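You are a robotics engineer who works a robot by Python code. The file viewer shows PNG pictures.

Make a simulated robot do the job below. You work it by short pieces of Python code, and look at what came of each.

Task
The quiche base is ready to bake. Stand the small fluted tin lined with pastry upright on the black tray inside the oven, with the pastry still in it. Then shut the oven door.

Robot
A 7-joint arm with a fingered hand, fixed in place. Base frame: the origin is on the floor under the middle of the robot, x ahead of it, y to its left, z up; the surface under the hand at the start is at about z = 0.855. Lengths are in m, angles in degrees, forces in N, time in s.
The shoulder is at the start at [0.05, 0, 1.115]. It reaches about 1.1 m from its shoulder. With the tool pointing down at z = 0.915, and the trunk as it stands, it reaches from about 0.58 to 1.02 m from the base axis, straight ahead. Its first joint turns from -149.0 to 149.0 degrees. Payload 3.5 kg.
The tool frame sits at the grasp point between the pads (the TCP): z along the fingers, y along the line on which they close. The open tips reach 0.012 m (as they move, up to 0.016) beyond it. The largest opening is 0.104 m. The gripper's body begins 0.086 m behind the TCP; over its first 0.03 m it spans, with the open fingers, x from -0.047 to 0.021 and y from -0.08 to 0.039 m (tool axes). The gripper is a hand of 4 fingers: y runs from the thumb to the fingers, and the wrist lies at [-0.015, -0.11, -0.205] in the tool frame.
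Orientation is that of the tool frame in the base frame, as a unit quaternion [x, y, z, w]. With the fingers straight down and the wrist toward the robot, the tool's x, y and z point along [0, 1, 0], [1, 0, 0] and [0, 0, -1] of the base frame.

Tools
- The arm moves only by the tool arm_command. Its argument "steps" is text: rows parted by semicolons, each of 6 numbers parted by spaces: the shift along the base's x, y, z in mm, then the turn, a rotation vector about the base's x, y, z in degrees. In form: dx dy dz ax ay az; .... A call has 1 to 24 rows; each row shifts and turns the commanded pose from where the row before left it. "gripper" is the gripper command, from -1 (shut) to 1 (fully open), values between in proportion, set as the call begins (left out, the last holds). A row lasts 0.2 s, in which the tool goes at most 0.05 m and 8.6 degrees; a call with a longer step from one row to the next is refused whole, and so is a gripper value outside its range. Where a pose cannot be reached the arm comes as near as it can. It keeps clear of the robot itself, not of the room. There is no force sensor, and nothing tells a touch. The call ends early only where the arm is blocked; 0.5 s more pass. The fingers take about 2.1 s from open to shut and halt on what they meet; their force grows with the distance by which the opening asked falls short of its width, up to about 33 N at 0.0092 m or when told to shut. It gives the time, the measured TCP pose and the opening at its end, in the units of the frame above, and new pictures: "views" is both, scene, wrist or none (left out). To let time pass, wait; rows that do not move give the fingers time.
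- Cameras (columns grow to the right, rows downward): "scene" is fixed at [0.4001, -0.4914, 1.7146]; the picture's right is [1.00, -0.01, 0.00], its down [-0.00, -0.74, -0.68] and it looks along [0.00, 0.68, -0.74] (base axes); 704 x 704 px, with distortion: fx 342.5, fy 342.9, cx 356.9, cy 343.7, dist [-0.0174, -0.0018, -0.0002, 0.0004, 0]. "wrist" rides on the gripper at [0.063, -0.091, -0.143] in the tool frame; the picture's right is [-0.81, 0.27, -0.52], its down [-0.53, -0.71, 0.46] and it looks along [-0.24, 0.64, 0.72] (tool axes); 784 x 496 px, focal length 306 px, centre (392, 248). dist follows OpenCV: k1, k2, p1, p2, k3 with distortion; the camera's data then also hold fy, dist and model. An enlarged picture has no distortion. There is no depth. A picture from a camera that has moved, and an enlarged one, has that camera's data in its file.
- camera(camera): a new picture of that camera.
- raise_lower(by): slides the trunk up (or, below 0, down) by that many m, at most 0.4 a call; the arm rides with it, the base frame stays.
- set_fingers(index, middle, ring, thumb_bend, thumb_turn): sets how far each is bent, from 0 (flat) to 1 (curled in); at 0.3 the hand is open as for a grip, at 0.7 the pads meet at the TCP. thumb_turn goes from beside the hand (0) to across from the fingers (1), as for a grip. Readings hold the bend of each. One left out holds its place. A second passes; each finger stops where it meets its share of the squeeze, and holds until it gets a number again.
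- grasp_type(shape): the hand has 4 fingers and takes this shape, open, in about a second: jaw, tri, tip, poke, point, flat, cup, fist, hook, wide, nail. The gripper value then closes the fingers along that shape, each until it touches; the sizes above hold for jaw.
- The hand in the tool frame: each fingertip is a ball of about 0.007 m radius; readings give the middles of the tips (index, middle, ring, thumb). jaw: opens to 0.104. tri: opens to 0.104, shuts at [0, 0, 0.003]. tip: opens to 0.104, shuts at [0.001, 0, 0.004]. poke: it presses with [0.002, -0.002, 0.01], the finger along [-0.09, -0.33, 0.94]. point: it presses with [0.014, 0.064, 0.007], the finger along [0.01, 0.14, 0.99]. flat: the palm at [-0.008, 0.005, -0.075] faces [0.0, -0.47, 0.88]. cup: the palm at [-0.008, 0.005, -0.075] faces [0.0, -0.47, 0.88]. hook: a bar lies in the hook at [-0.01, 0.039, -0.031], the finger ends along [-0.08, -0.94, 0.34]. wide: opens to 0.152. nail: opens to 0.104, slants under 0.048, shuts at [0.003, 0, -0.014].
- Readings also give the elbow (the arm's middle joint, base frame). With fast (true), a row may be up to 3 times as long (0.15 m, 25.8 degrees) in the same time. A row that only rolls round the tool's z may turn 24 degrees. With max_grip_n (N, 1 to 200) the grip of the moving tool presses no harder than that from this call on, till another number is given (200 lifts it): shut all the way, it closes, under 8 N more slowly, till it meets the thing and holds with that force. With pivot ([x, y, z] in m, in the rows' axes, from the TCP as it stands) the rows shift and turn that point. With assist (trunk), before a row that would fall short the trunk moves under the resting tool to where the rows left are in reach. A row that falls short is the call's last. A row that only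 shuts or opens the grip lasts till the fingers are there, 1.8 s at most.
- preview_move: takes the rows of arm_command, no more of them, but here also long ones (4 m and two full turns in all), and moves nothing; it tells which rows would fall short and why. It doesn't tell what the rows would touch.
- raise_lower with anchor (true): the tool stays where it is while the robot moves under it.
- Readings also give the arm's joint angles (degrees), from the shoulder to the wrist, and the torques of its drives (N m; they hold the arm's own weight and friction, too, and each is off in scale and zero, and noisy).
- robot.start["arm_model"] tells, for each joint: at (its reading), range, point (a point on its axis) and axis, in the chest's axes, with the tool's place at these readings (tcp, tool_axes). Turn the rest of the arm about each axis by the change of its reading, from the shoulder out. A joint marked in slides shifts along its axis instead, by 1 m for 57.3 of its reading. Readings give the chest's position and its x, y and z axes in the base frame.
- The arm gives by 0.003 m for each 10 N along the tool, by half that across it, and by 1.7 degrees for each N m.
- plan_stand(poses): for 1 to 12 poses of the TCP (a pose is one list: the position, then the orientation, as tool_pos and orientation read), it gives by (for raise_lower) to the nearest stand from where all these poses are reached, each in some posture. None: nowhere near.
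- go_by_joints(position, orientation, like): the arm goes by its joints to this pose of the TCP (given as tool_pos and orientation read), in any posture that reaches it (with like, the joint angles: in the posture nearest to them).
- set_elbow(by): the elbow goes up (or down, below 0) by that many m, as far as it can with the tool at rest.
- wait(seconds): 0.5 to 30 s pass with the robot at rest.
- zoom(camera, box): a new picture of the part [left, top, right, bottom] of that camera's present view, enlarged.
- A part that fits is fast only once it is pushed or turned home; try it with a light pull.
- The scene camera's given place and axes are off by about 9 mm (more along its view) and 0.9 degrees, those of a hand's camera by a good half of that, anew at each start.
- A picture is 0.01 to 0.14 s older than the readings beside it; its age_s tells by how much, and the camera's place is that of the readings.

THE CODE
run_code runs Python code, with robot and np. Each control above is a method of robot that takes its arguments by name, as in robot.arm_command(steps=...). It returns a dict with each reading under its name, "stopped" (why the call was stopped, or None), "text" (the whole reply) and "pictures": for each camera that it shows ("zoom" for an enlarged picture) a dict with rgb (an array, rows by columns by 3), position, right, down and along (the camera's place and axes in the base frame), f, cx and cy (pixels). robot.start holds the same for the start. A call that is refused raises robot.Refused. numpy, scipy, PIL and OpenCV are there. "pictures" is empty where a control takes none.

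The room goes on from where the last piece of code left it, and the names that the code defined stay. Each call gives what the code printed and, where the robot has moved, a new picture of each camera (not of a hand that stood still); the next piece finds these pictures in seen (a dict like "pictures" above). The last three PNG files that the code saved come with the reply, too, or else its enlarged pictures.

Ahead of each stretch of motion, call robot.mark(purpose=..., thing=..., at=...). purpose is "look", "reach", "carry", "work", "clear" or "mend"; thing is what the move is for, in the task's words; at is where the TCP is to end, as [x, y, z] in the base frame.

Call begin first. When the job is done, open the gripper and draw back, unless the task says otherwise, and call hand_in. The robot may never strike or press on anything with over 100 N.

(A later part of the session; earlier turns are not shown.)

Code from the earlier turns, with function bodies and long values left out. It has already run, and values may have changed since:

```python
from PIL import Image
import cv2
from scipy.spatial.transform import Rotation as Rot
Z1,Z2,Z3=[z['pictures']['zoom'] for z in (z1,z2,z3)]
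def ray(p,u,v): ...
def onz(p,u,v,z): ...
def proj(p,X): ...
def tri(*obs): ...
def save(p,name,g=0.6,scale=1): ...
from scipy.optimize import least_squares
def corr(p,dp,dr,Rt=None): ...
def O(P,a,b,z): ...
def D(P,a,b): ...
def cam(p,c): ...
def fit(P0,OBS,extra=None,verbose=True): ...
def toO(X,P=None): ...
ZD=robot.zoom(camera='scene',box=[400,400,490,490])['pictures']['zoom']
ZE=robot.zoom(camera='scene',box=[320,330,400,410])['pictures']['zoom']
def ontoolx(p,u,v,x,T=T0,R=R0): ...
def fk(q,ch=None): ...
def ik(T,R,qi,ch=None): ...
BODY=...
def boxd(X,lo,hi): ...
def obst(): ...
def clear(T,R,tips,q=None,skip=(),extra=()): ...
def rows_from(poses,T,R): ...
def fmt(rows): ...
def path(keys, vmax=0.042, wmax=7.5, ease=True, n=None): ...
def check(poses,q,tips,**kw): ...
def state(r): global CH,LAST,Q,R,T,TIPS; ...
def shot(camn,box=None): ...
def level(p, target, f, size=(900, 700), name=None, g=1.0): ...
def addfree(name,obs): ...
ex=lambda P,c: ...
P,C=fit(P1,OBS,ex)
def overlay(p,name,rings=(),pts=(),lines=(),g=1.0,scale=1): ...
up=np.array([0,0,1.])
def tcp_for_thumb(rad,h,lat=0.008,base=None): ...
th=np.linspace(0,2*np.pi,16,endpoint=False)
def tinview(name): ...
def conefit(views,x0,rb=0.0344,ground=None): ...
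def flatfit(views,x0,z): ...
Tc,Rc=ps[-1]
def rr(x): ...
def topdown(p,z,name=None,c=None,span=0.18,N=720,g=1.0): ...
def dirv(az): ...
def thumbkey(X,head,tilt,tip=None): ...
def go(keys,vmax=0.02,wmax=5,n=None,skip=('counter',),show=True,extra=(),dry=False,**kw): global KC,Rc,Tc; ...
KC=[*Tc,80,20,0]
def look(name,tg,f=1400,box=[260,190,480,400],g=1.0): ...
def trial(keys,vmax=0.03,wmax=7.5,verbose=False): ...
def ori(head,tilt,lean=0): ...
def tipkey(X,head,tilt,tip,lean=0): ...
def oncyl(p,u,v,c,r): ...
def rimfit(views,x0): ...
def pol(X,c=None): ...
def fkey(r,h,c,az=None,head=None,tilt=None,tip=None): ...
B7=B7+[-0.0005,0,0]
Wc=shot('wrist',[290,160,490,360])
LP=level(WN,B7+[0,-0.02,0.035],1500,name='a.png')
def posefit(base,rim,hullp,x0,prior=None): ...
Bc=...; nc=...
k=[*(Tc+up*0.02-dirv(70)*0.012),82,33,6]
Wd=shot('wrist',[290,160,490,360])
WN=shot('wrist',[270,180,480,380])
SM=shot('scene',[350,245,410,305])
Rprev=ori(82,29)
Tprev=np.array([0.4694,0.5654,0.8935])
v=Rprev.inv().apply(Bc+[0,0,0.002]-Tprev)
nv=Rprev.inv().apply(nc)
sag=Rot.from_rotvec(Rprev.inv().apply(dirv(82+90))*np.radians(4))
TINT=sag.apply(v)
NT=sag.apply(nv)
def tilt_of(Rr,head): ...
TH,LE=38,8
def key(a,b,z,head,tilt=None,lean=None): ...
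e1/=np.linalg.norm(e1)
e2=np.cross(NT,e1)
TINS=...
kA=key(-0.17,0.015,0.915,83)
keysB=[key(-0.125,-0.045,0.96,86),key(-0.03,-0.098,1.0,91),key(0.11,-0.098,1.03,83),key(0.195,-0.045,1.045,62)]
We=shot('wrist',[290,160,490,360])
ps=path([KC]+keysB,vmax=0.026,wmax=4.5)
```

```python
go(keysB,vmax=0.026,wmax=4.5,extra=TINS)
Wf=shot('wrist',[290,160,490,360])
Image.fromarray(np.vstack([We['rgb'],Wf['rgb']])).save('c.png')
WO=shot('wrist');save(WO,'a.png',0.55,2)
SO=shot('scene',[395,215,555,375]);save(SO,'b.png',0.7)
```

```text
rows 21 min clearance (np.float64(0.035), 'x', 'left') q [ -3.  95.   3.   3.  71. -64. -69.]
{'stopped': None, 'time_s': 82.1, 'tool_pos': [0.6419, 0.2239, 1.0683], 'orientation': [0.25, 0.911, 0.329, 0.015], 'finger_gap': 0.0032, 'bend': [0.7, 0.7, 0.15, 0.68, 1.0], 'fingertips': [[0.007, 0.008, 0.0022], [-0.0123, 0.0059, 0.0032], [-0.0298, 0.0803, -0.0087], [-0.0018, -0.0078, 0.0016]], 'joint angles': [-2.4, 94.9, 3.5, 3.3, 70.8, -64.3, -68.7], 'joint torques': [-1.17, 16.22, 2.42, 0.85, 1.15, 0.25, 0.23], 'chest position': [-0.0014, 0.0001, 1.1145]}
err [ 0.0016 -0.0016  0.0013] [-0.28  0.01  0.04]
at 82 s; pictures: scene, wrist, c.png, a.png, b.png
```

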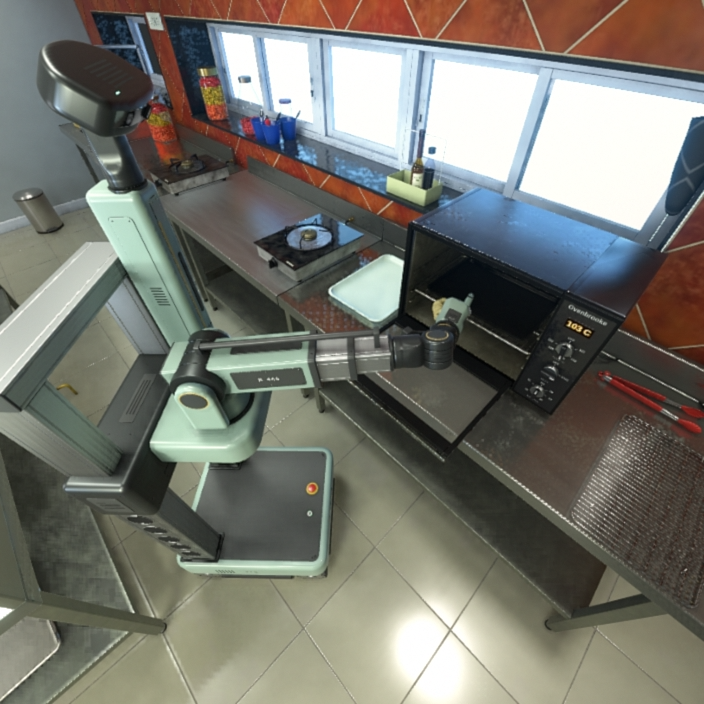

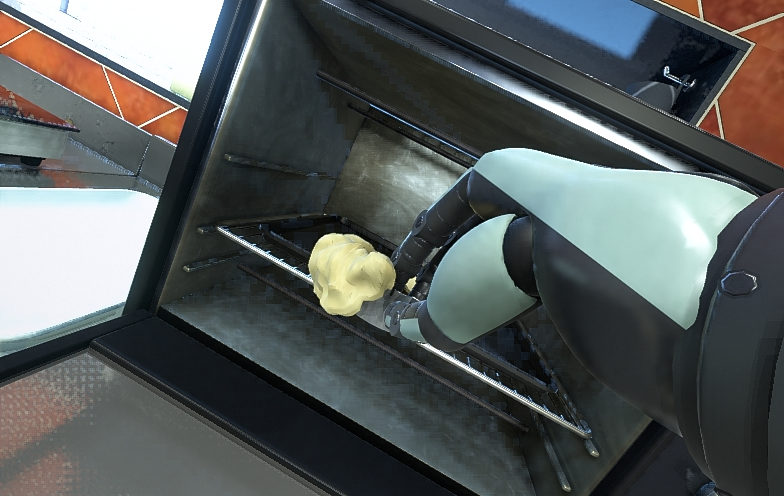

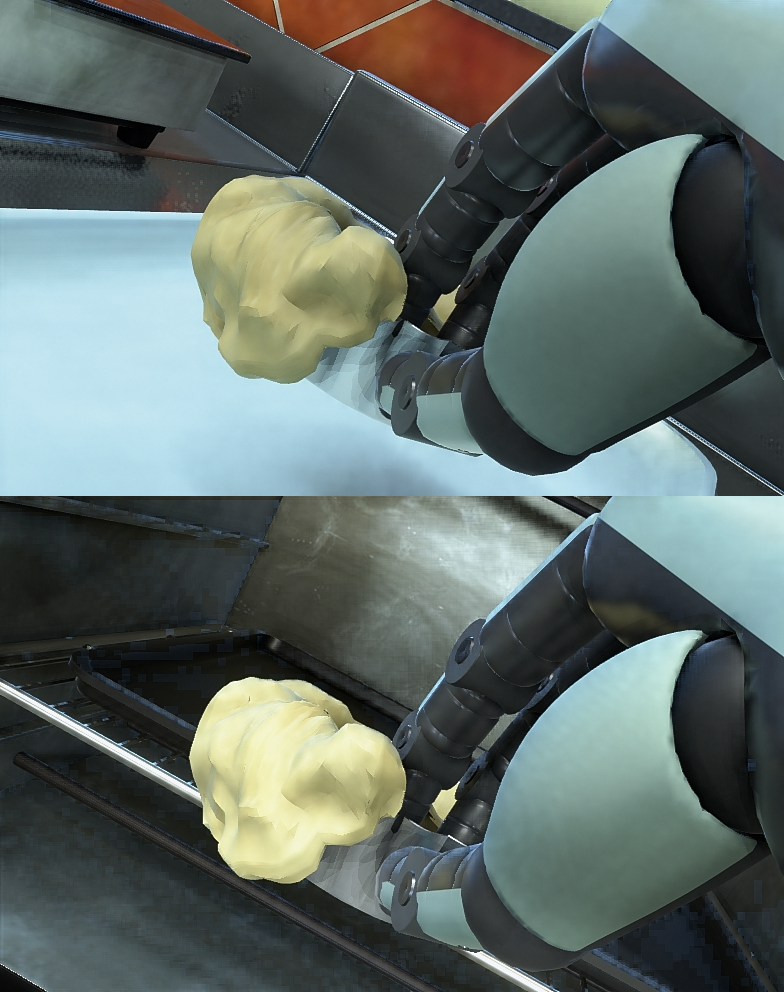

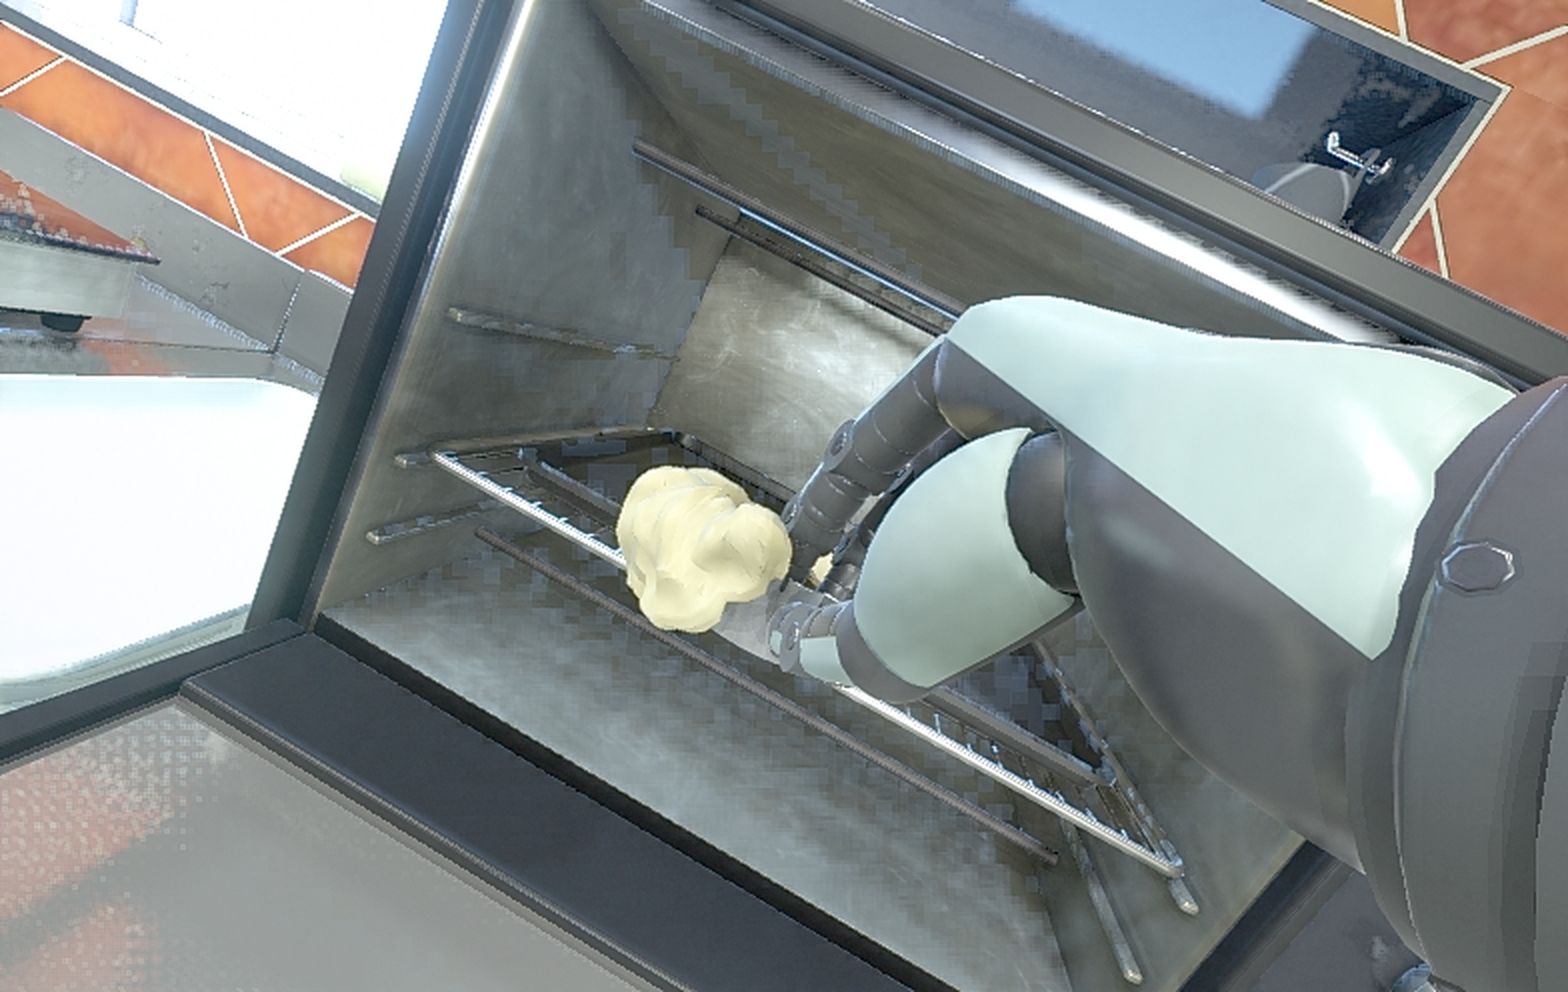

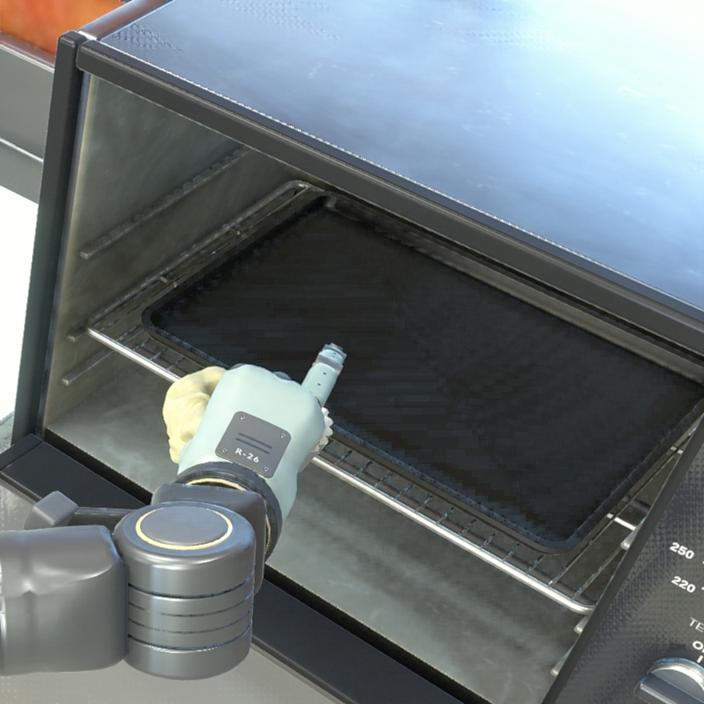

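```python
WO1=shot('wrist',[170,130,370,290]);save(WO1,'a.png',0.5)
WO2=shot('wrist',[480,330,640,480]);save(WO2,'b.png',0.5)
cw=cam(WO,C)
for n_,X,uv in [('rail1',O(P,P['rail_a'],P['rail_b'],P['zr1']),(226,157.5)),('rail2',O(P,P['rail_a'],P['rail_b'],P['zr2']),(199,230.5)),('rail3',O(P,P['rail_a'],P['rail_b'],P['zr3']),(185.5,269)),
 ('rackL',O(P,P['rk_a0'],P['rk_b'],P['zrack']),(217.5,228)),('rackR',O(P,P['rk_a1'],P['rk_b'],P['zrack']),(589,436)),('floor',O(P,0,0,P['zf']),(160,306)),('glass',O(P,P['gl_a0'],P['gl_b0'],P['zdoor']-P['gl_b0']*P['tilt']),(90.5,347.5)),
 ('trayL',O(P,P['tr_a0'],P['tr_b'],P['ztray']),(261,227.5)),('trayR',O(P,P['tr_a1'],P['tr_b'],P['ztray']),(554,390))]:
    print(n_,proj(cw,X).round(1),uv)
def onplane(p,u,v,axis,val):
    o,d=ray(cam(p,C),u,v);o1=toO(o);d1=toO(o+d)-o1;return (o1+d1*(val-o1[axis])/d1[axis]).round(4)
print('rods',onplane(WO,318.5,74,0,0.003),onplane(WO,349,105,0,0.003))
print('top lip',[onplane(WO,*uv,1,0.0) for uv in[(400,20),(550,89),(690,160)]],[onplane(WO,*uv,1,0.0) for uv in[(400,37),(550,110)]])
print('top bar scene',[onplane(SO,*uv,1,0.0) for uv in[(90,75),(400,220),(690,350)]])
for n_,o in dict(rail1=[(Z3,94,246),(WO,226,157.5)],rail2=[(Z3,84,320),(WO,199,230.5)],rackL=[(Z3,100,313),(WO,217.5,228)],rackR=[(Z3,541,560),(WO,589,436)]).items():
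    X,e=tri(*[(cam(p,C),u,v) for p,u,v in o]);print(n_,toO(X).round(4),e)
```

```text
rail1 [[226.7 156.5]] (226, 157.5)
rail2 [[199.6 229.8]] (199, 230.5)
rail3 [[185.7 267.3]] (185.5, 269)
rackL [[214.  225.3]] (217.5, 228)
rackR [[584.5 435.4]] (589, 436)
floor [[158.1 308.2]] (160, 306)
glass [[ 91.3 341.3]] (90.5, 347.5)
trayL [[259.6 229.9]] (261, 227.5)
trayR [[548.  391.7]] (554, 390)
rods [0.003  0.1081 1.1897] [0.003  0.2252 1.19  ]
top lip [array([0.105 , 0.    , 1.2318]), array([0.2282, 0.    , 1.2338]), array([0.337 , 0.    , 1.2318])] [array([0.1105, 0.    , 1.2214]), array([0.2358, 0.    , 1.2214])]
top bar scene [array([-0.0034,  0.    ,  1.2165]), array([ 0.2302, -0.    ,  1.215 ]), array([0.4036, 0.    , 1.2169])]
rail1 [0.0031 0.0131 1.0711] [0.0004, 0.0004]
rail2 [0.0027 0.014  0.9934] [0.0008, 0.0008]
rackL [0.0117 0.0249 1.0001] [0.0001, 0.0001]
rackR [0.4171 0.0228 1.0038] [0.0004, 0.0004]
at 82 s; pictures: a.png, b.png
```

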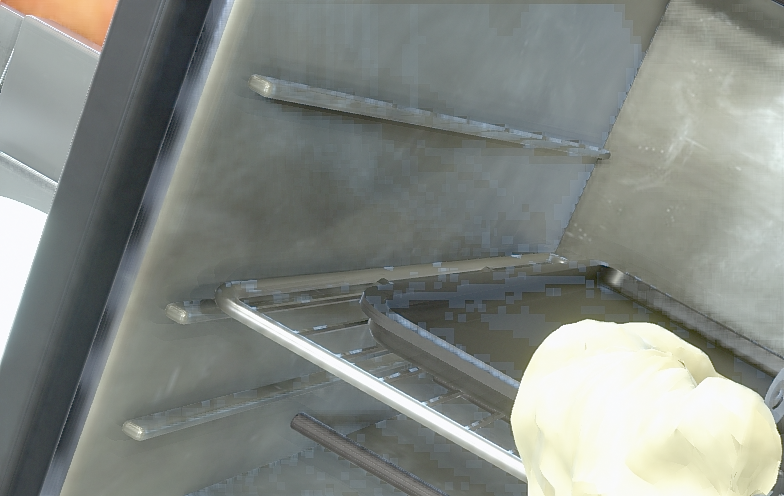

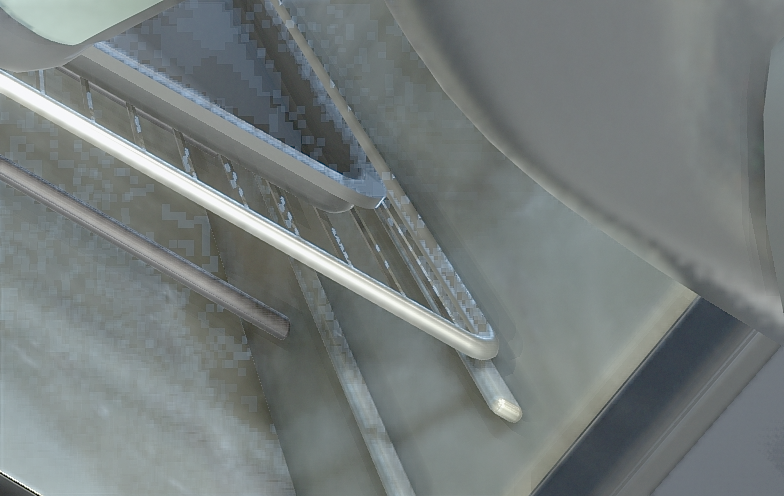

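```python
def obst():
    return {'left':([-0.03,0,0.855],[0.0,0.36,1.24]),'right':([0.42,-0.03,0.855],[0.55,0.36,1.24]),'top':([-0.03,0,1.213],[0.55,0.36,1.24]),'rods':([0,0.10,1.184],[0.42,0.235,1.196]),
 'rack':([0,0.02,0.99],[0.42,0.33,1.003]),'trayrim':([0.04,0.047,1.0],[0.38,0.06,1.016]),'back':([0,0.33,0.86],[0.42,0.36,1.24]),'door':([-0.005,-0.345,0.895],[0.425,0,0.922]),'handle':([0,-0.345,0.86],[0.42,-0.30,0.9]),'counter':([-1.5,-0.26,0.8],[1.5,0.45,0.86])}
offz=(T-Tc)[2]
ks=[key(0.208,0.05,1.043,54),key(0.211,0.135,1.034,50,39),key(0.211,0.168,1.009-offz,49,39)]
robot.mark(purpose='carry',thing='small fluted tin lined with pastry',at=[round(float(v),3) for v in key(0.211,0.168,1.003,49,39)[:3]])
go(ks,vmax=0.022,wmax=4,extra=TINS,skip=('counter','rack'))
print(toO(T+R.apply(TINT)))
Wg=shot('wrist',[290,160,490,360])
Image.fromarray((255*(np.vstack([Wf['rgb'],Wg['rgb']])/255.)**0.7).astype(np.uint8)).save('c.png')
WN=shot('wrist',[270,190,480,400]);LR=level(WN,T+dirv(49)*0.02-up*0.01,1400,name='a.png',g=0.5)
SO=shot('scene',[445,245,535,335]);save(SO,'b.png',0.7)
```

```text
rows 13 min clearance (np.float64(0.026), 'x', 'trayrim') q [-17.  90.   7.   7.  66. -36. -62.]
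{'stopped': None, 'time_s': 85.0, 'tool_pos': [0.794, 0.3684, 1.0316], 'orientation': [0.349, 0.873, 0.335, 0.055], 'finger_gap': 0.0026, 'bend': [0.7, 0.7, 0.15, 0.68, 1.0], 'fingertips': [[0.0068, 0.0069, 0.0029], [-0.0123, 0.0059, 0.0032], [-0.0298, 0.0803, -0.0087], [-0.0018, -0.0078, 0.0016]], 'joint angles': [-16.6, 90.3, 7.3, 7.1, 66.3, -37.1, -62.3], 'joint torques': [-1.53, 16.55, 1.35, 0.45, 0.28, 0.46, 0.06], 'chest position': [-0.0018, 0.0001, 1.1146]}
err [-0.0014 -0.0022  0.0026] [-0.02 -0.08  0.23]
[0.21139555 0.16547258 1.01034117]
at 85 s; pictures: scene, wrist, c.png, a.png, b.png
```

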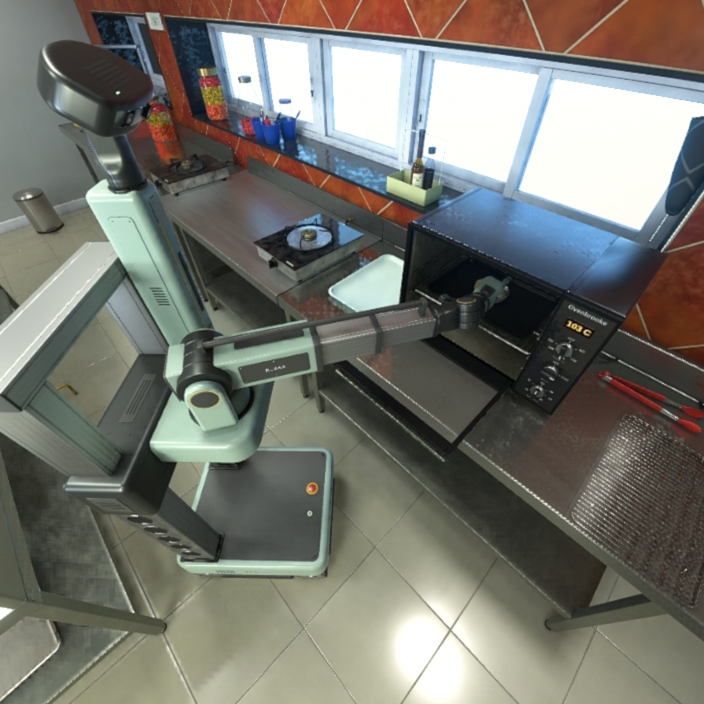

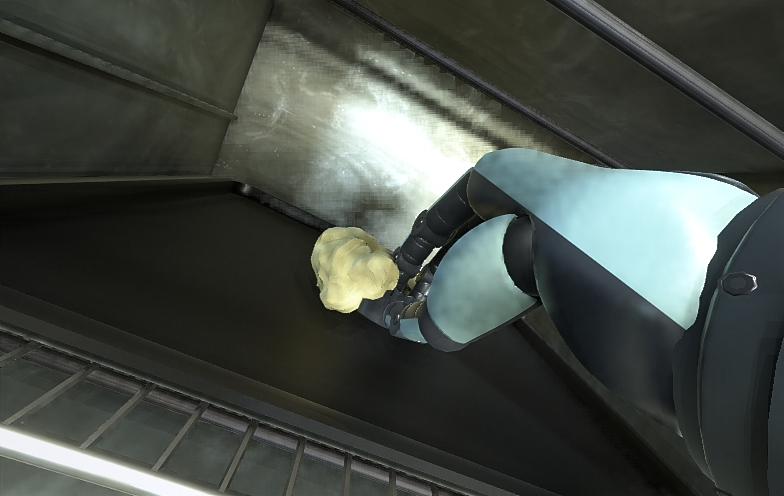

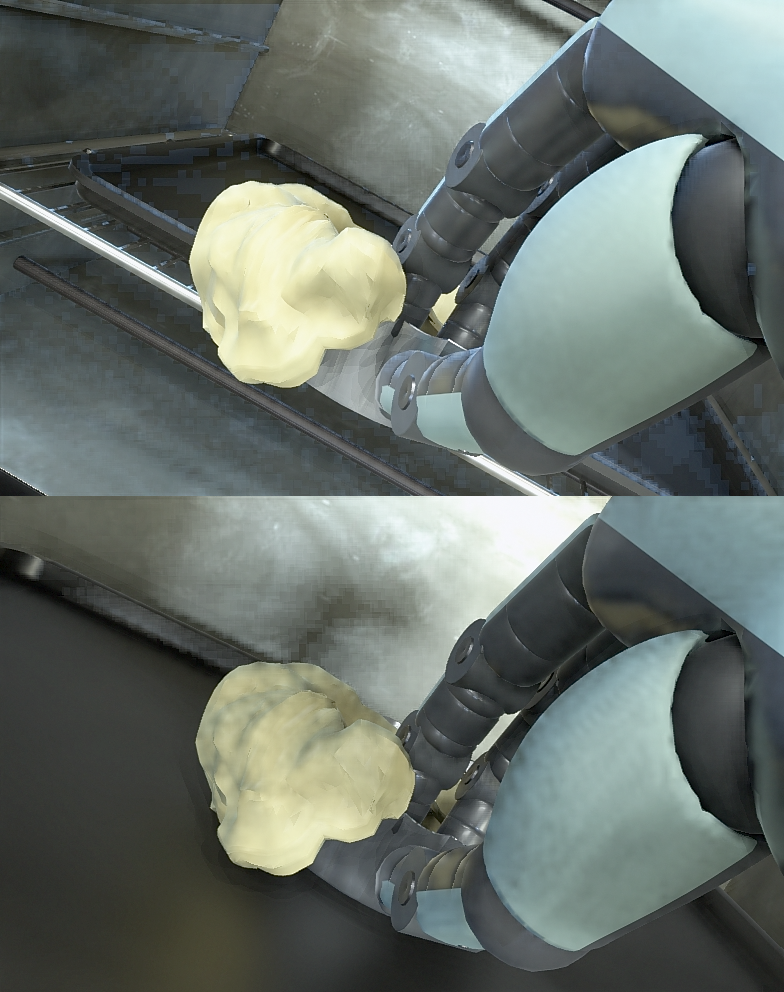

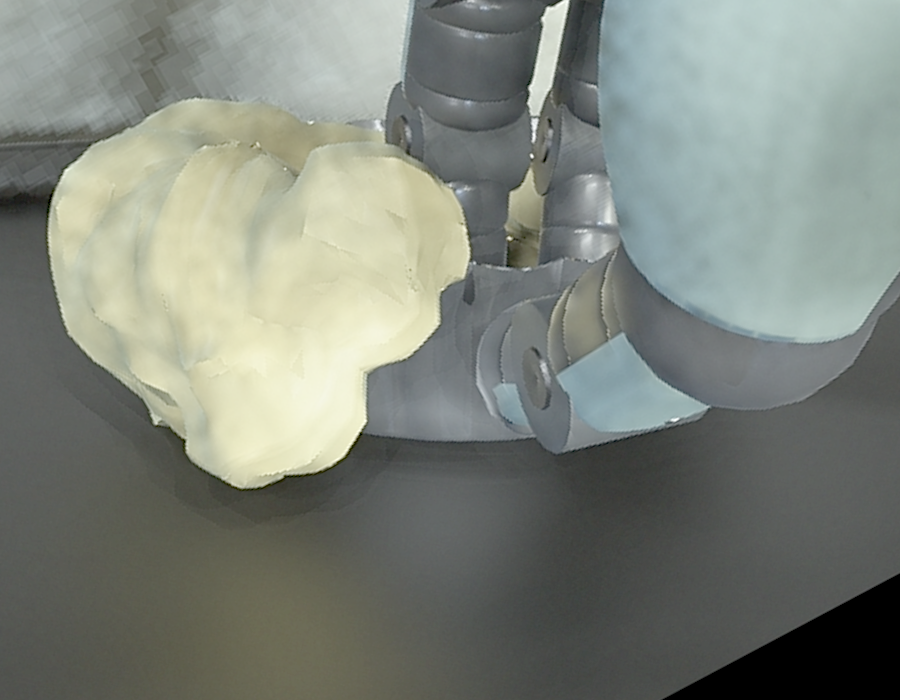

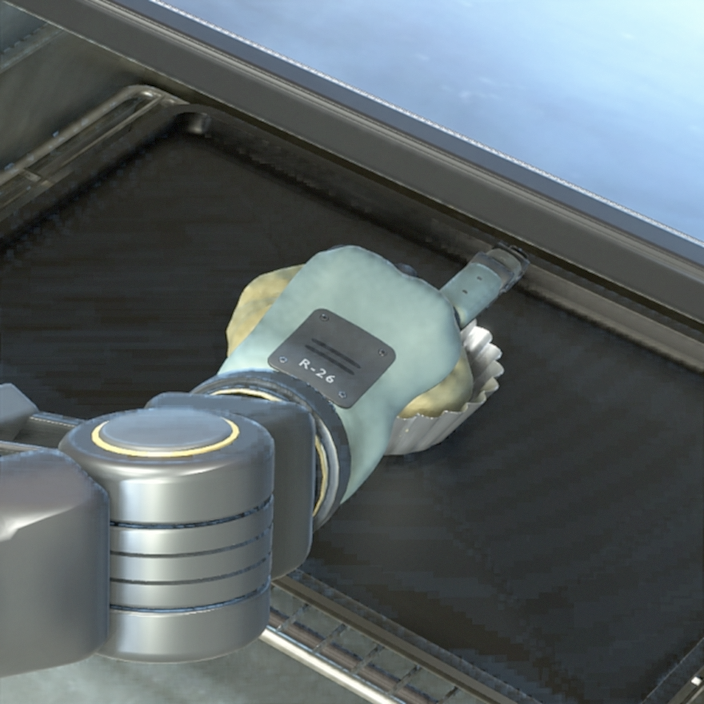

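```python
Bo,no=posefit([(LR,[(368,435),(420,440),(480,441),(530,438)]),(SO,[(392,454),(420,449)])],[(LR,[(474,265),(530,266),(590,259),(365,121)]),(SO,[(480,327),(497,350),(502,372),(492,393),(465,409),(435,417)])],[(SO,[(450,432),(478,407)])],np.r_[T+R.apply(TINT),0,0.02])
print(toO(Bo))
```

```text
centre [0.8269 0.393  1.0085] far-down 0.1 left-down 0.6 lowest 1.0081 res [-0.7 -0.5 -0.4 -0.4 -0.   0.2  0.6  0.1  0.4 -0.7  0.1  0.1 -0.2 -0.2
  0.1 -0.1 -0.2 -0.3 -0.3]
tip h 0.0262 r 0.0362; tip h 0.0225 r 0.0337; tip h 0.0168 r 0.0458; 
[0.21443503 0.16672949 1.00851605]
at 85 s; pictures: none, as the robot has not moved
```

```python
k=list(KC);k[2]-=0.003
go([k],n=2,skip=('counter','rack'))
robot.mark(purpose='clear',thing='small fluted tin lined with pastry',at=[round(float(v),3) for v in O(P,0.22,-0.06,1.07)])
state(robot.set_fingers(index=0.665,middle=0.665,thumb_bend=0.62))
WN=shot('wrist',[270,190,480,400]);LS=level(WN,T+dirv(49)*0.02-up*0.01,1400,name='a.png',g=0.5)
SO2=shot('scene',[445,245,535,335]);save(SO2,'b.png',0.7)
```

```text
rows 2 min clearance (np.float64(0.035), 'body6', 'trayrim') q [-17.  90.   7.   7.  66. -36. -63.]
{'stopped': None, 'time_s': 85.6, 'tool_pos': [0.794, 0.3673, 1.0299], 'orientation': [0.348, 0.873, 0.336, 0.056], 'finger_gap': 0.0025, 'bend': [0.7, 0.7, 0.15, 0.68, 1.0], 'fingertips': [[0.0068, 0.0086, 0.003], [-0.0122, 0.0074, 0.0035], [-0.0298, 0.0803, -0.0087], [-0.0023, -0.0071, 0.0008]], 'joint angles': [-16.6, 90.1, 7.3, 7.1, 66.6, -36.9, -62.7], 'joint torques': [-0.66, 13.99, 1.72, 1.04, -0.04, 0.07, 0.11], 'chest position': [-0.0013, -0.0001, 1.1161]}
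err [-0.0014 -0.0033  0.0039] [ 0.03 -0.26  0.3 ]
{'stopped': None, 'time_s': 87.0, 'tool_pos': [0.7954, 0.3685, 1.026], 'orientation': [0.349, 0.873, 0.335, 0.056], 'finger_gap': 0.0118, 'bend': [0.67, 0.68, 0.15, 0.65, 1.0], 'fingertips': [[0.0058, 0.0135, 0.0032], [-0.0127, 0.0117, 0.0032], [-0.0298, 0.0803, -0.0087], [-0.0021, -0.0116, 0.0016]], 'joint angles': [-16.6, 89.9, 7.3, 7.2, 66.8, -36.9, -63.0], 'joint torques': [-0.52, 18.11, -0.63, -1.06, 0.34, 0.25, 0.28], 'chest position': [-0.0002, 0.001, 1.1143]}
at 87 s; pictures: scene, wrist, a.png, b.png
```

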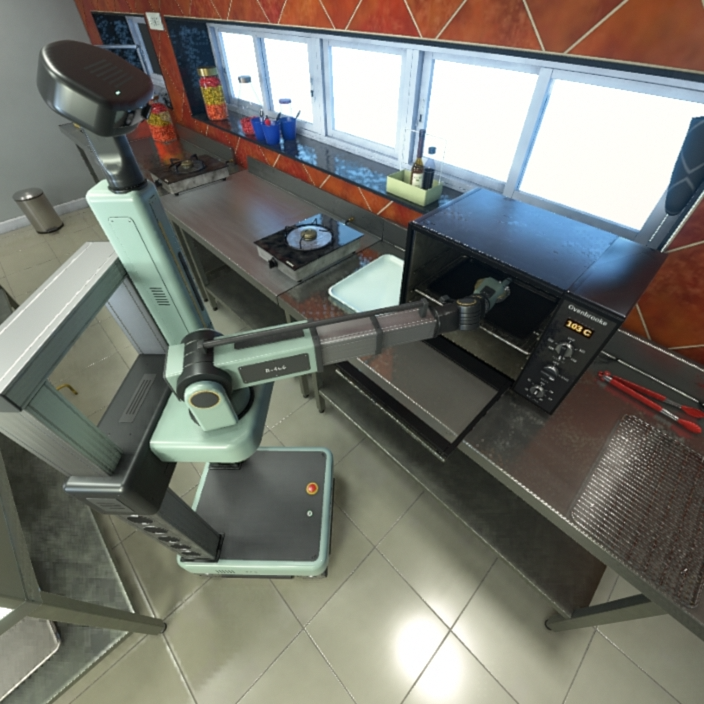

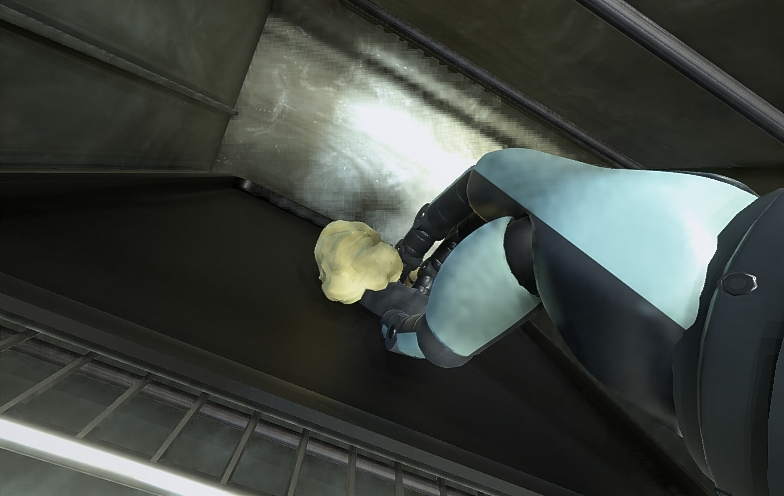

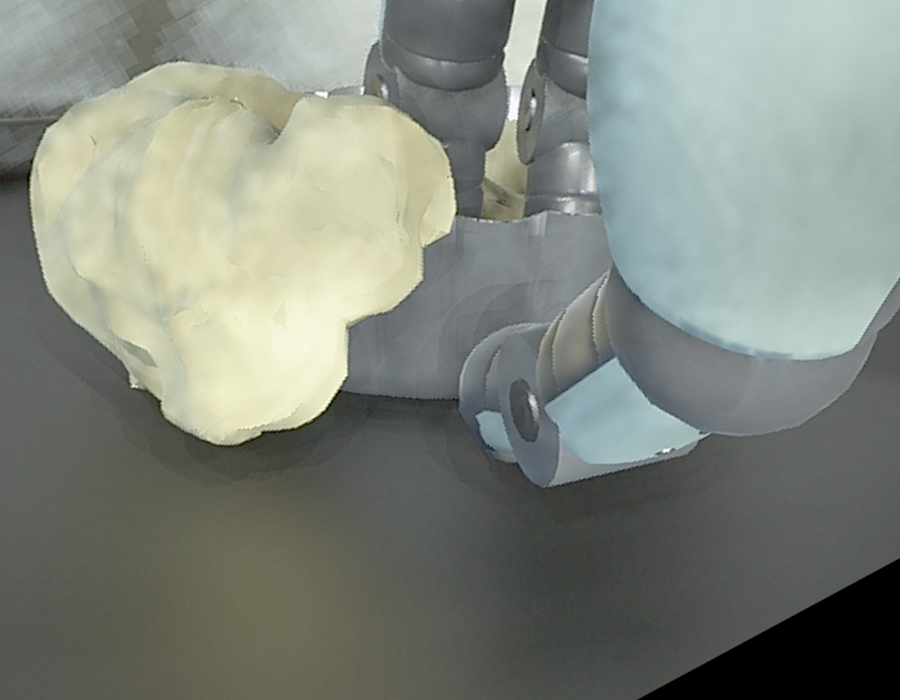

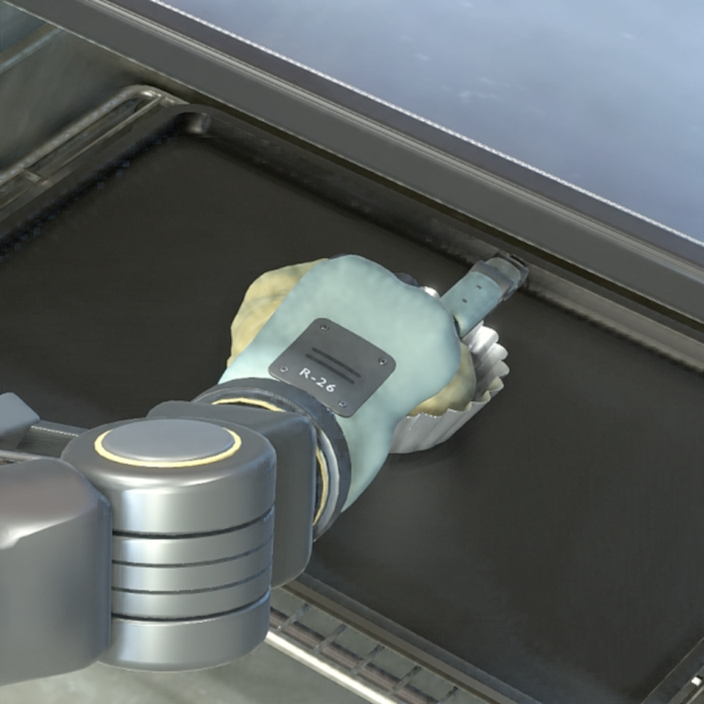

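```python
ZD2=shot('scene',[425,425,475,475]);save(ZD2,'a.png',0.55)
ZE2=shot('scene',[325,345,375,395]);save(ZE2,'b.png',0.55)
ZF=shot('scene',[490,360,540,410]);save(ZF,'c.png',0.4)
def sym(pl,uvl,pr,uvr,ac=0.211):
    def rr(x): return np.r_[(proj(cam(pl,C),O(P,ac-x[0],x[1],x[2]))[0]-uvl)/pl['f'],(proj(cam(pr,C),O(P,ac+x[0],x[1],x[2]))[0]-uvr)/pr['f']]*1000
    s=least_squares(rr,[0.2,-0.33,0.88]);return s.x.round(4),s.fun.round(1)
print('door corner',sym(ZE,(109,268),ZD,(366,433)))
print('handle corner',sym(ZE,(139,352),ZD,(343,470)))
```

```text
door corner (array([ 0.2108, -0.3458,  0.9247]), array([-0.6,  0.7,  0.5, -0.6]))
handle corner (array([ 0.2063, -0.3378,  0.8775]), array([ 0.2, -0.2, -0.2,  0.2]))
at 87 s; pictures: a.png, b.png, c.png
```

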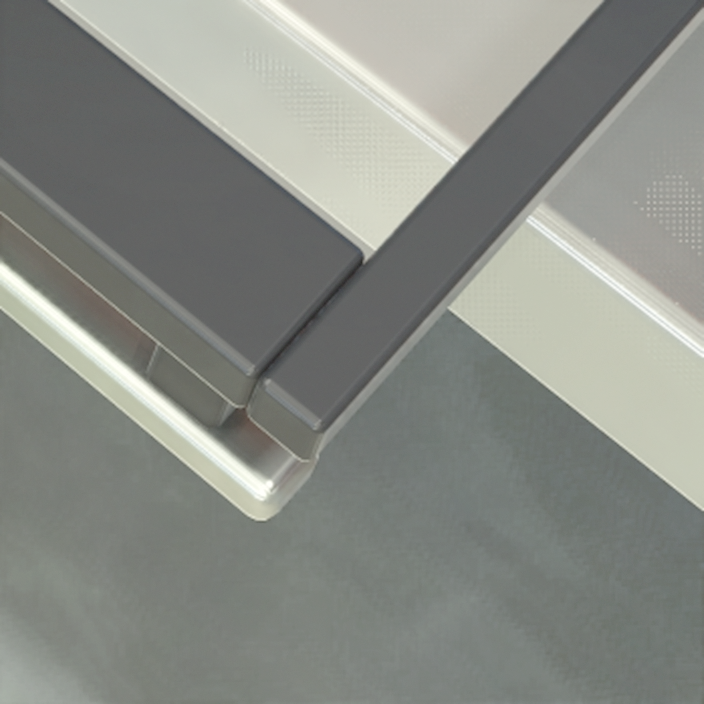

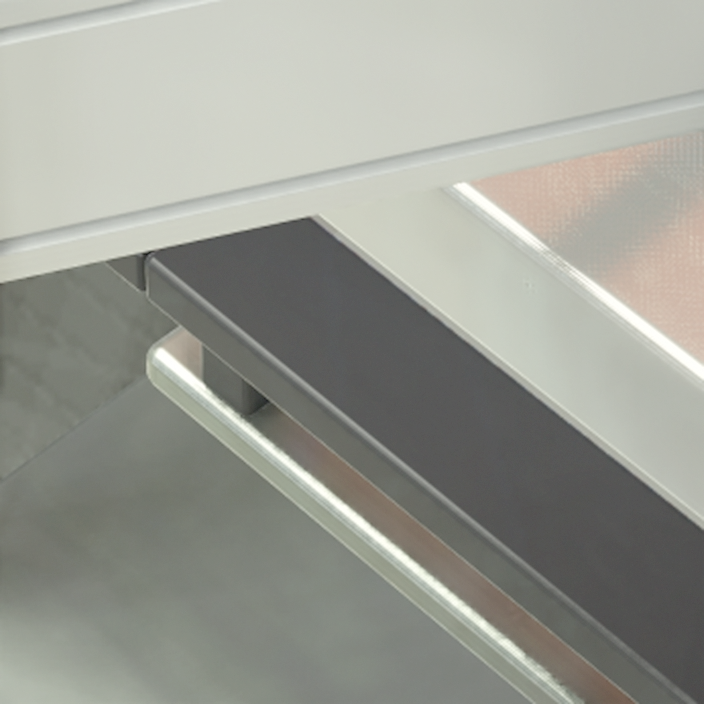

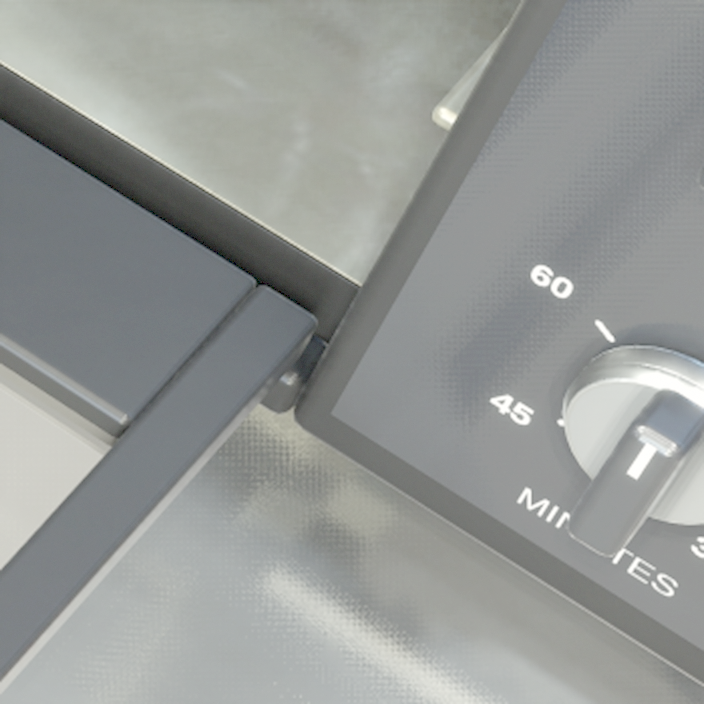

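```python
print('hinge pin',onplane(ZF,288,382,0,0.426),'door heel',onplane(ZF,316,320,0,0.423))
print('counter edge',[onplane(Z2,*uv,2,0.855) for uv in[(0,313),(45,347),(275,523),(500,700)]],'apron low',[onplane(Z2,*uv,1,-0.258) for uv in[(270,540),(465,700)]])
print('handle',onplane(ZD2,268,492,1,-0.338),onplane(ZD2,262,520,1,-0.338),'edge',onplane(ZD2,320,428,1,-0.345),onplane(ZD2,314,460,1,-0.345))
print('panel',[onplane(Z2,*uv,1,-0.012) for uv in[(590,290),(445,476)]])
OPEN=np.array(robot.start['fingertips'])
HB,HZ=-0.019,0.897
def door2(s,t,phi):
    f=np.radians(phi);return np.array([HB-s*np.cos(f)+t*np.sin(f),HZ+s*np.sin(f)+t*np.cos(f)])
print(door2(0.327,0.013,2),door2(0.32,-0.032,2),door2(0.327,0.013,90),door2(0.307,-0.044,90))
# finger centre line (y,z,radius) in the open jaw
FL=np.array([[0.030,-0.072,0.010],[0.050,-0.041,0.009],[0.058,-0.016,0.0085],[0.0595,0.003,0.007]])
FP=np.concatenate([np.linspace(FL[i],FL[i+1],12) for i in range(3)])
PIP=np.array([-0.011,0.050,-0.041])
def doorkey(phi,tilt,s,a,head,gap=0.0):
    # place the PIP knuckle at door station s, so that the fingers' backs touch the handle
    f=np.radians(phi);es=np.array([-np.cos(f),np.sin(f)]);et=np.array([np.sin(f),np.cos(f)]);tt=np.radians(tilt)
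    rel=np.c_[(FP[:,0]-PIP[1])*np.cos(tt)+(FP[:,1]-PIP[2])*np.sin(tt),(FP[:,0]-PIP[1])*np.sin(tt)-(FP[:,1]-PIP[2])*np.cos(tt)]
    S=s+rel@es;Tt=rel@et;ds=np.maximum(np.maximum(0.296-S,S-0.319),0);ok=ds<FP[:,2]
    t=-0.044-np.max(Tt[ok]+np.sqrt(FP[ok,2]**2-ds[ok]**2))-gap
    b,z=door2(s,t,phi);return tipkey(O(P,a,b,z),head,tilt,PIP)
AD=0.345
def arc(phi):
    u=np.clip((phi-2)/88,0,1.05);return doorkey(phi,64-52*u,0.311+0.008*u,AD,34+11*min(u,1))
arck=[arc(p) for p in (2,10,20,30,40,50,60,70,80,86,90)]
q=np.array([-40,55,3,3,80,-80,-110.])
for p,k in zip((2,10,20,30,40,50,60,70,80,86,90),arck):
    Tt,Rr=np.array(k[:3]),ori(*k[3:]);q=ik(Tt,Rr,q);print(p,toO(Tt).round(3),q.round(0),round(q[2]+q[3],1),'tip',toO(Tt+Rr.apply(OPEN[1])).round(3),'wrist',toO(Tt+Rr.apply(BODY[0][0])).round(3))
```

```text
hinge pin [ 0.426  -0.038   0.9127] door heel [ 0.423 -0.025  0.919]
counter edge [array([-0.1868, -0.2453,  0.855 ]), array([-0.0642, -0.2436,  0.855 ]), array([ 0.4157, -0.24  ,  0.855 ]), array([ 0.7315, -0.2428,  0.855 ])] apron low [array([ 0.4235, -0.258 ,  0.8395]), array([ 0.7075, -0.258 ,  0.8294])]
handle [ 0.4172 -0.338   0.8799] [ 0.4182 -0.338   0.8697] edge [ 0.4231 -0.345   0.9251] [ 0.4243 -0.345   0.9144]
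panel [array([ 0.5507, -0.012 ,  1.2465]), array([ 0.5502, -0.012 ,  0.8783])]
[-0.34534711  0.92140422] [-0.33992185  0.87618733] [-0.006  1.224] [-0.063  1.204]
2 [ 0.337 -0.315  0.792] [  28.   49.    3.    3.  117.  -77. -137.] 6.1 tip [ 0.354 -0.288  0.843] wrist [ 0.308 -0.546  0.783]
10 [ 0.336 -0.324  0.835] [  29.   55.    2.    2.  111.  -73. -130.] 3.9 tip [ 0.353 -0.292  0.884] wrist [ 0.31  -0.555  0.845]
20 [ 0.335 -0.326  0.89 ] [  29.   64.    1.    1.  102.  -68. -119.] 1.7 tip [ 0.352 -0.29   0.935] wrist [ 0.314 -0.556  0.924]
30 [ 0.334 -0.32   0.942] [  28.   74.    0.    0.   91.  -65. -105.] 0.5 tip [ 0.351 -0.279  0.983] wrist [ 0.319 -0.545  1.   ]
40 [ 0.333 -0.305  0.993] [ 25.  84.   0.   0.  80. -63. -91.] 0.4 tip [ 0.349 -0.259  1.029] wrist [ 0.324 -0.523  1.073]
50 [ 0.333 -0.281  1.039] [ 21.  94.   1.   1.  69. -64. -77.] 1.3 tip [ 0.348 -0.232  1.07 ] wrist [ 0.329 -0.491  1.142]
60 [ 0.333 -0.251  1.081] [ 17. 101.   2.   2.  58. -66. -65.] 3.1 tip [ 0.347 -0.198  1.107] wrist [ 0.335 -0.449  1.204]
70 [ 0.333 -0.214  1.116] [ 12. 107.   3.   3.  49. -70. -56.] 5.5 tip [ 0.347 -0.159  1.136] wrist [ 0.34  -0.398  1.259]
80 [ 0.333 -0.172  1.145] [  6. 110.   4.   4.  41. -73. -49.] 8.5 tip [ 0.346 -0.114  1.159] wrist [ 0.345 -0.34   1.306]
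86 [ 0.334 -0.144  1.158] [  3. 112.   5.   5.  37. -75. -46.] 10.4 tip [ 0.346 -0.086  1.169] wrist [ 0.347 -0.302  1.33 ]
90 [ 0.334 -0.125  1.166] [  2. 112.   6.   6.  34. -77. -44.] 11.7 tip [ 0.345 -0.066  1.174] wrist [ 0.349 -0.275  1.343]
at 87 s; pictures: none, as the robot has not moved
```

```python
hb=dirv(49);rt=dirv(49-90)
ks=[[*(Tc+up*0.010-hb*0.003),49,39,8],[*(Tc+up*0.024-hb*0.008+rt*0.002),49,39,8],[*(Tc+up*0.035-hb*0.03+rt*0.006),48,40,7],[*O(P,0.27,-0.07,1.075),44,42,3]]
go(ks,vmax=0.02,skip=('counter','rack'))
SO3=shot('scene',[465,260,530,325]);save(SO3,'b.png',0.8)
W=shot('wrist');uv=proj(cam(W,C),Bo+up*0.02)[0];print(uv)
WN=shot('wrist',[uv[0]-65,uv[1]-50,uv[0]+65,uv[1]+50]);LT2=level(WN,Bo+up*0.02,2400,name='a.png',g=0.6)
```

```text
rows 14 min clearance (np.float64(0.025), 'body4', 'rods') q [ -2.  94.   3.   3.  70. -45. -69.]
{'stopped': None, 'time_s': 90.5, 'tool_pos': [0.6991, 0.1833, 1.0772], 'orientation': [0.373, 0.855, 0.34, 0.117], 'finger_gap': 0.0171, 'bend': [0.67, 0.66, 0.15, 0.59, 1.0], 'fingertips': [[0.0053, 0.0125, 0.0034], [-0.0114, 0.0114, 0.0043], [-0.0298, 0.0803, -0.0087], [-0.0025, -0.0192, 0.001]], 'joint angles': [-1.9, 94.6, 3.1, 3.0, 69.7, -45.3, -69.1], 'joint torques': [-0.14, 15.01, 3.21, 0.86, 0.64, 0.25, 0.24], 'chest position': [-0.0003, 0.0007, 1.1143]}
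err [ 0.0004 -0.003   0.0022] [0.1  0.   0.04]
[308.59563206 239.32360732]
at 91 s; pictures: scene, wrist, b.png, a.png
```

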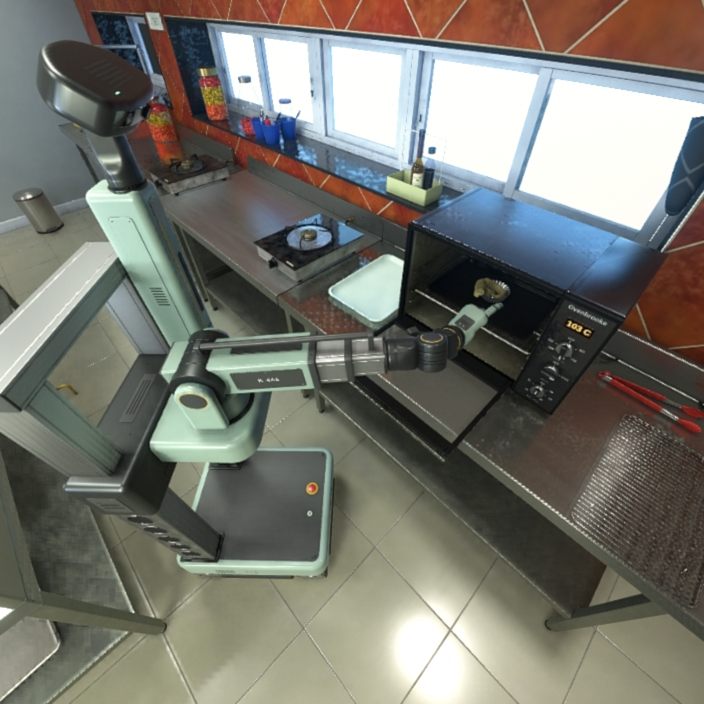

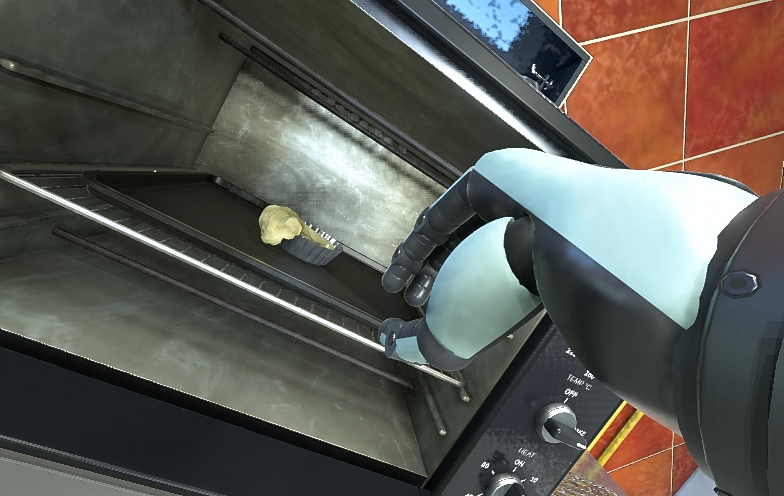

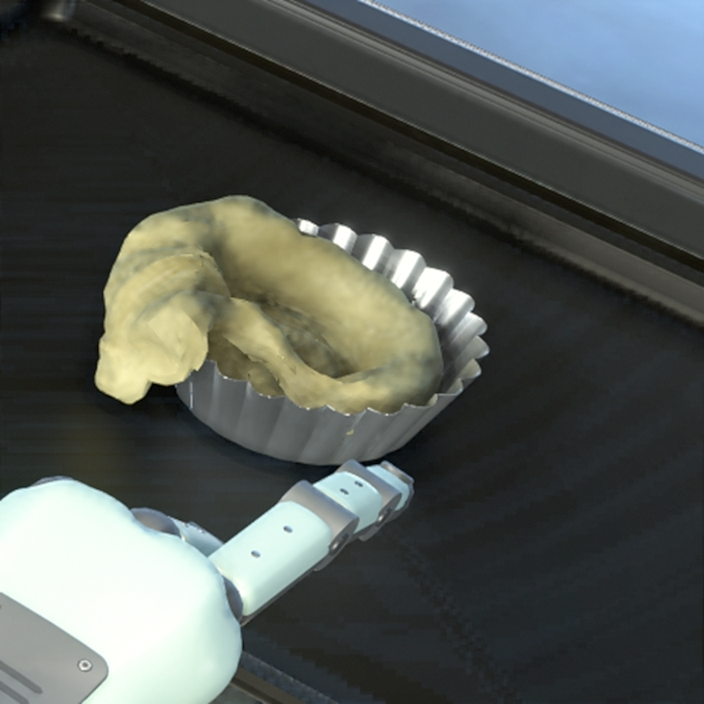

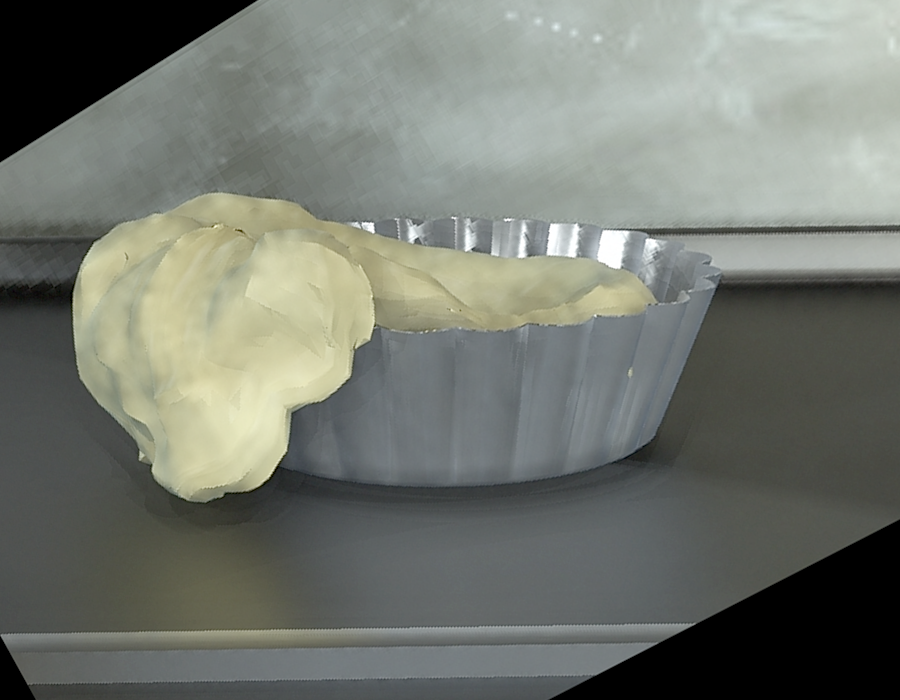

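```python
ZFL=1.0085
def rimfit2(views,x0,z):
    def rr(x): return [np.linalg.norm(onz(cam(p,C),*uv,z)[:2]-x[:2])-0.0462 for p,pts in views for uv in pts]
    s=least_squares(rr,x0[:2]);print(s.x.round(4),np.round(s.fun*1000,1));return s.x
c=rimfit2([(SO3,[(338,224),(374,234),(408,250),(440,268),(466,293),(484,322),(488,350),(478,374),(380,411),(343,412),(305,406),(268,395),(232,378)])],Bo,ZFL+0.028)
B8=np.r_[c,ZFL];print(toO(B8))
Image.fromarray(np.hstack([topdown(SO3,ZFL+0.028,c=B8),topdown(SO3,ZFL+0.008,c=B8)])).save('a.png')
for n_,a,b in [('lobe bottom',(205,501),(128,403)),('notch',(290,410),(152,383)),('lump edge',(372,335),(208,335))]:
    X,e=tri((cam(LT2,C),*a),(cam(SO3,C),*b));print(n_,e,pol(X,B8))
overlay(LT2,'b.png',[(B8,0.0344,'red'),(B8+up*0.028,0.046,'blue'),(B8+up*0.028,0.06,'green'),(B8,0.06,'green')],g=0.6)
```

```text
[0.8294 0.3958] [ 1.4  1.  -0.   0.4 -0.1 -0.   0.2  0.3 -0.5  0.5  0.8  0.9  0.9]
[0.21420983 0.17058473 1.0085    ]
lobe bottom [0.0033, 0.0033] r 0.0536 az 181 h -0.0019
notch [0.0008, 0.0008] r 0.0578 az 200 h 0.0181
lump edge [0.0033, 0.0033] r 0.0406 az 203 h 0.0285
at 91 s; pictures: a.png, b.png
```

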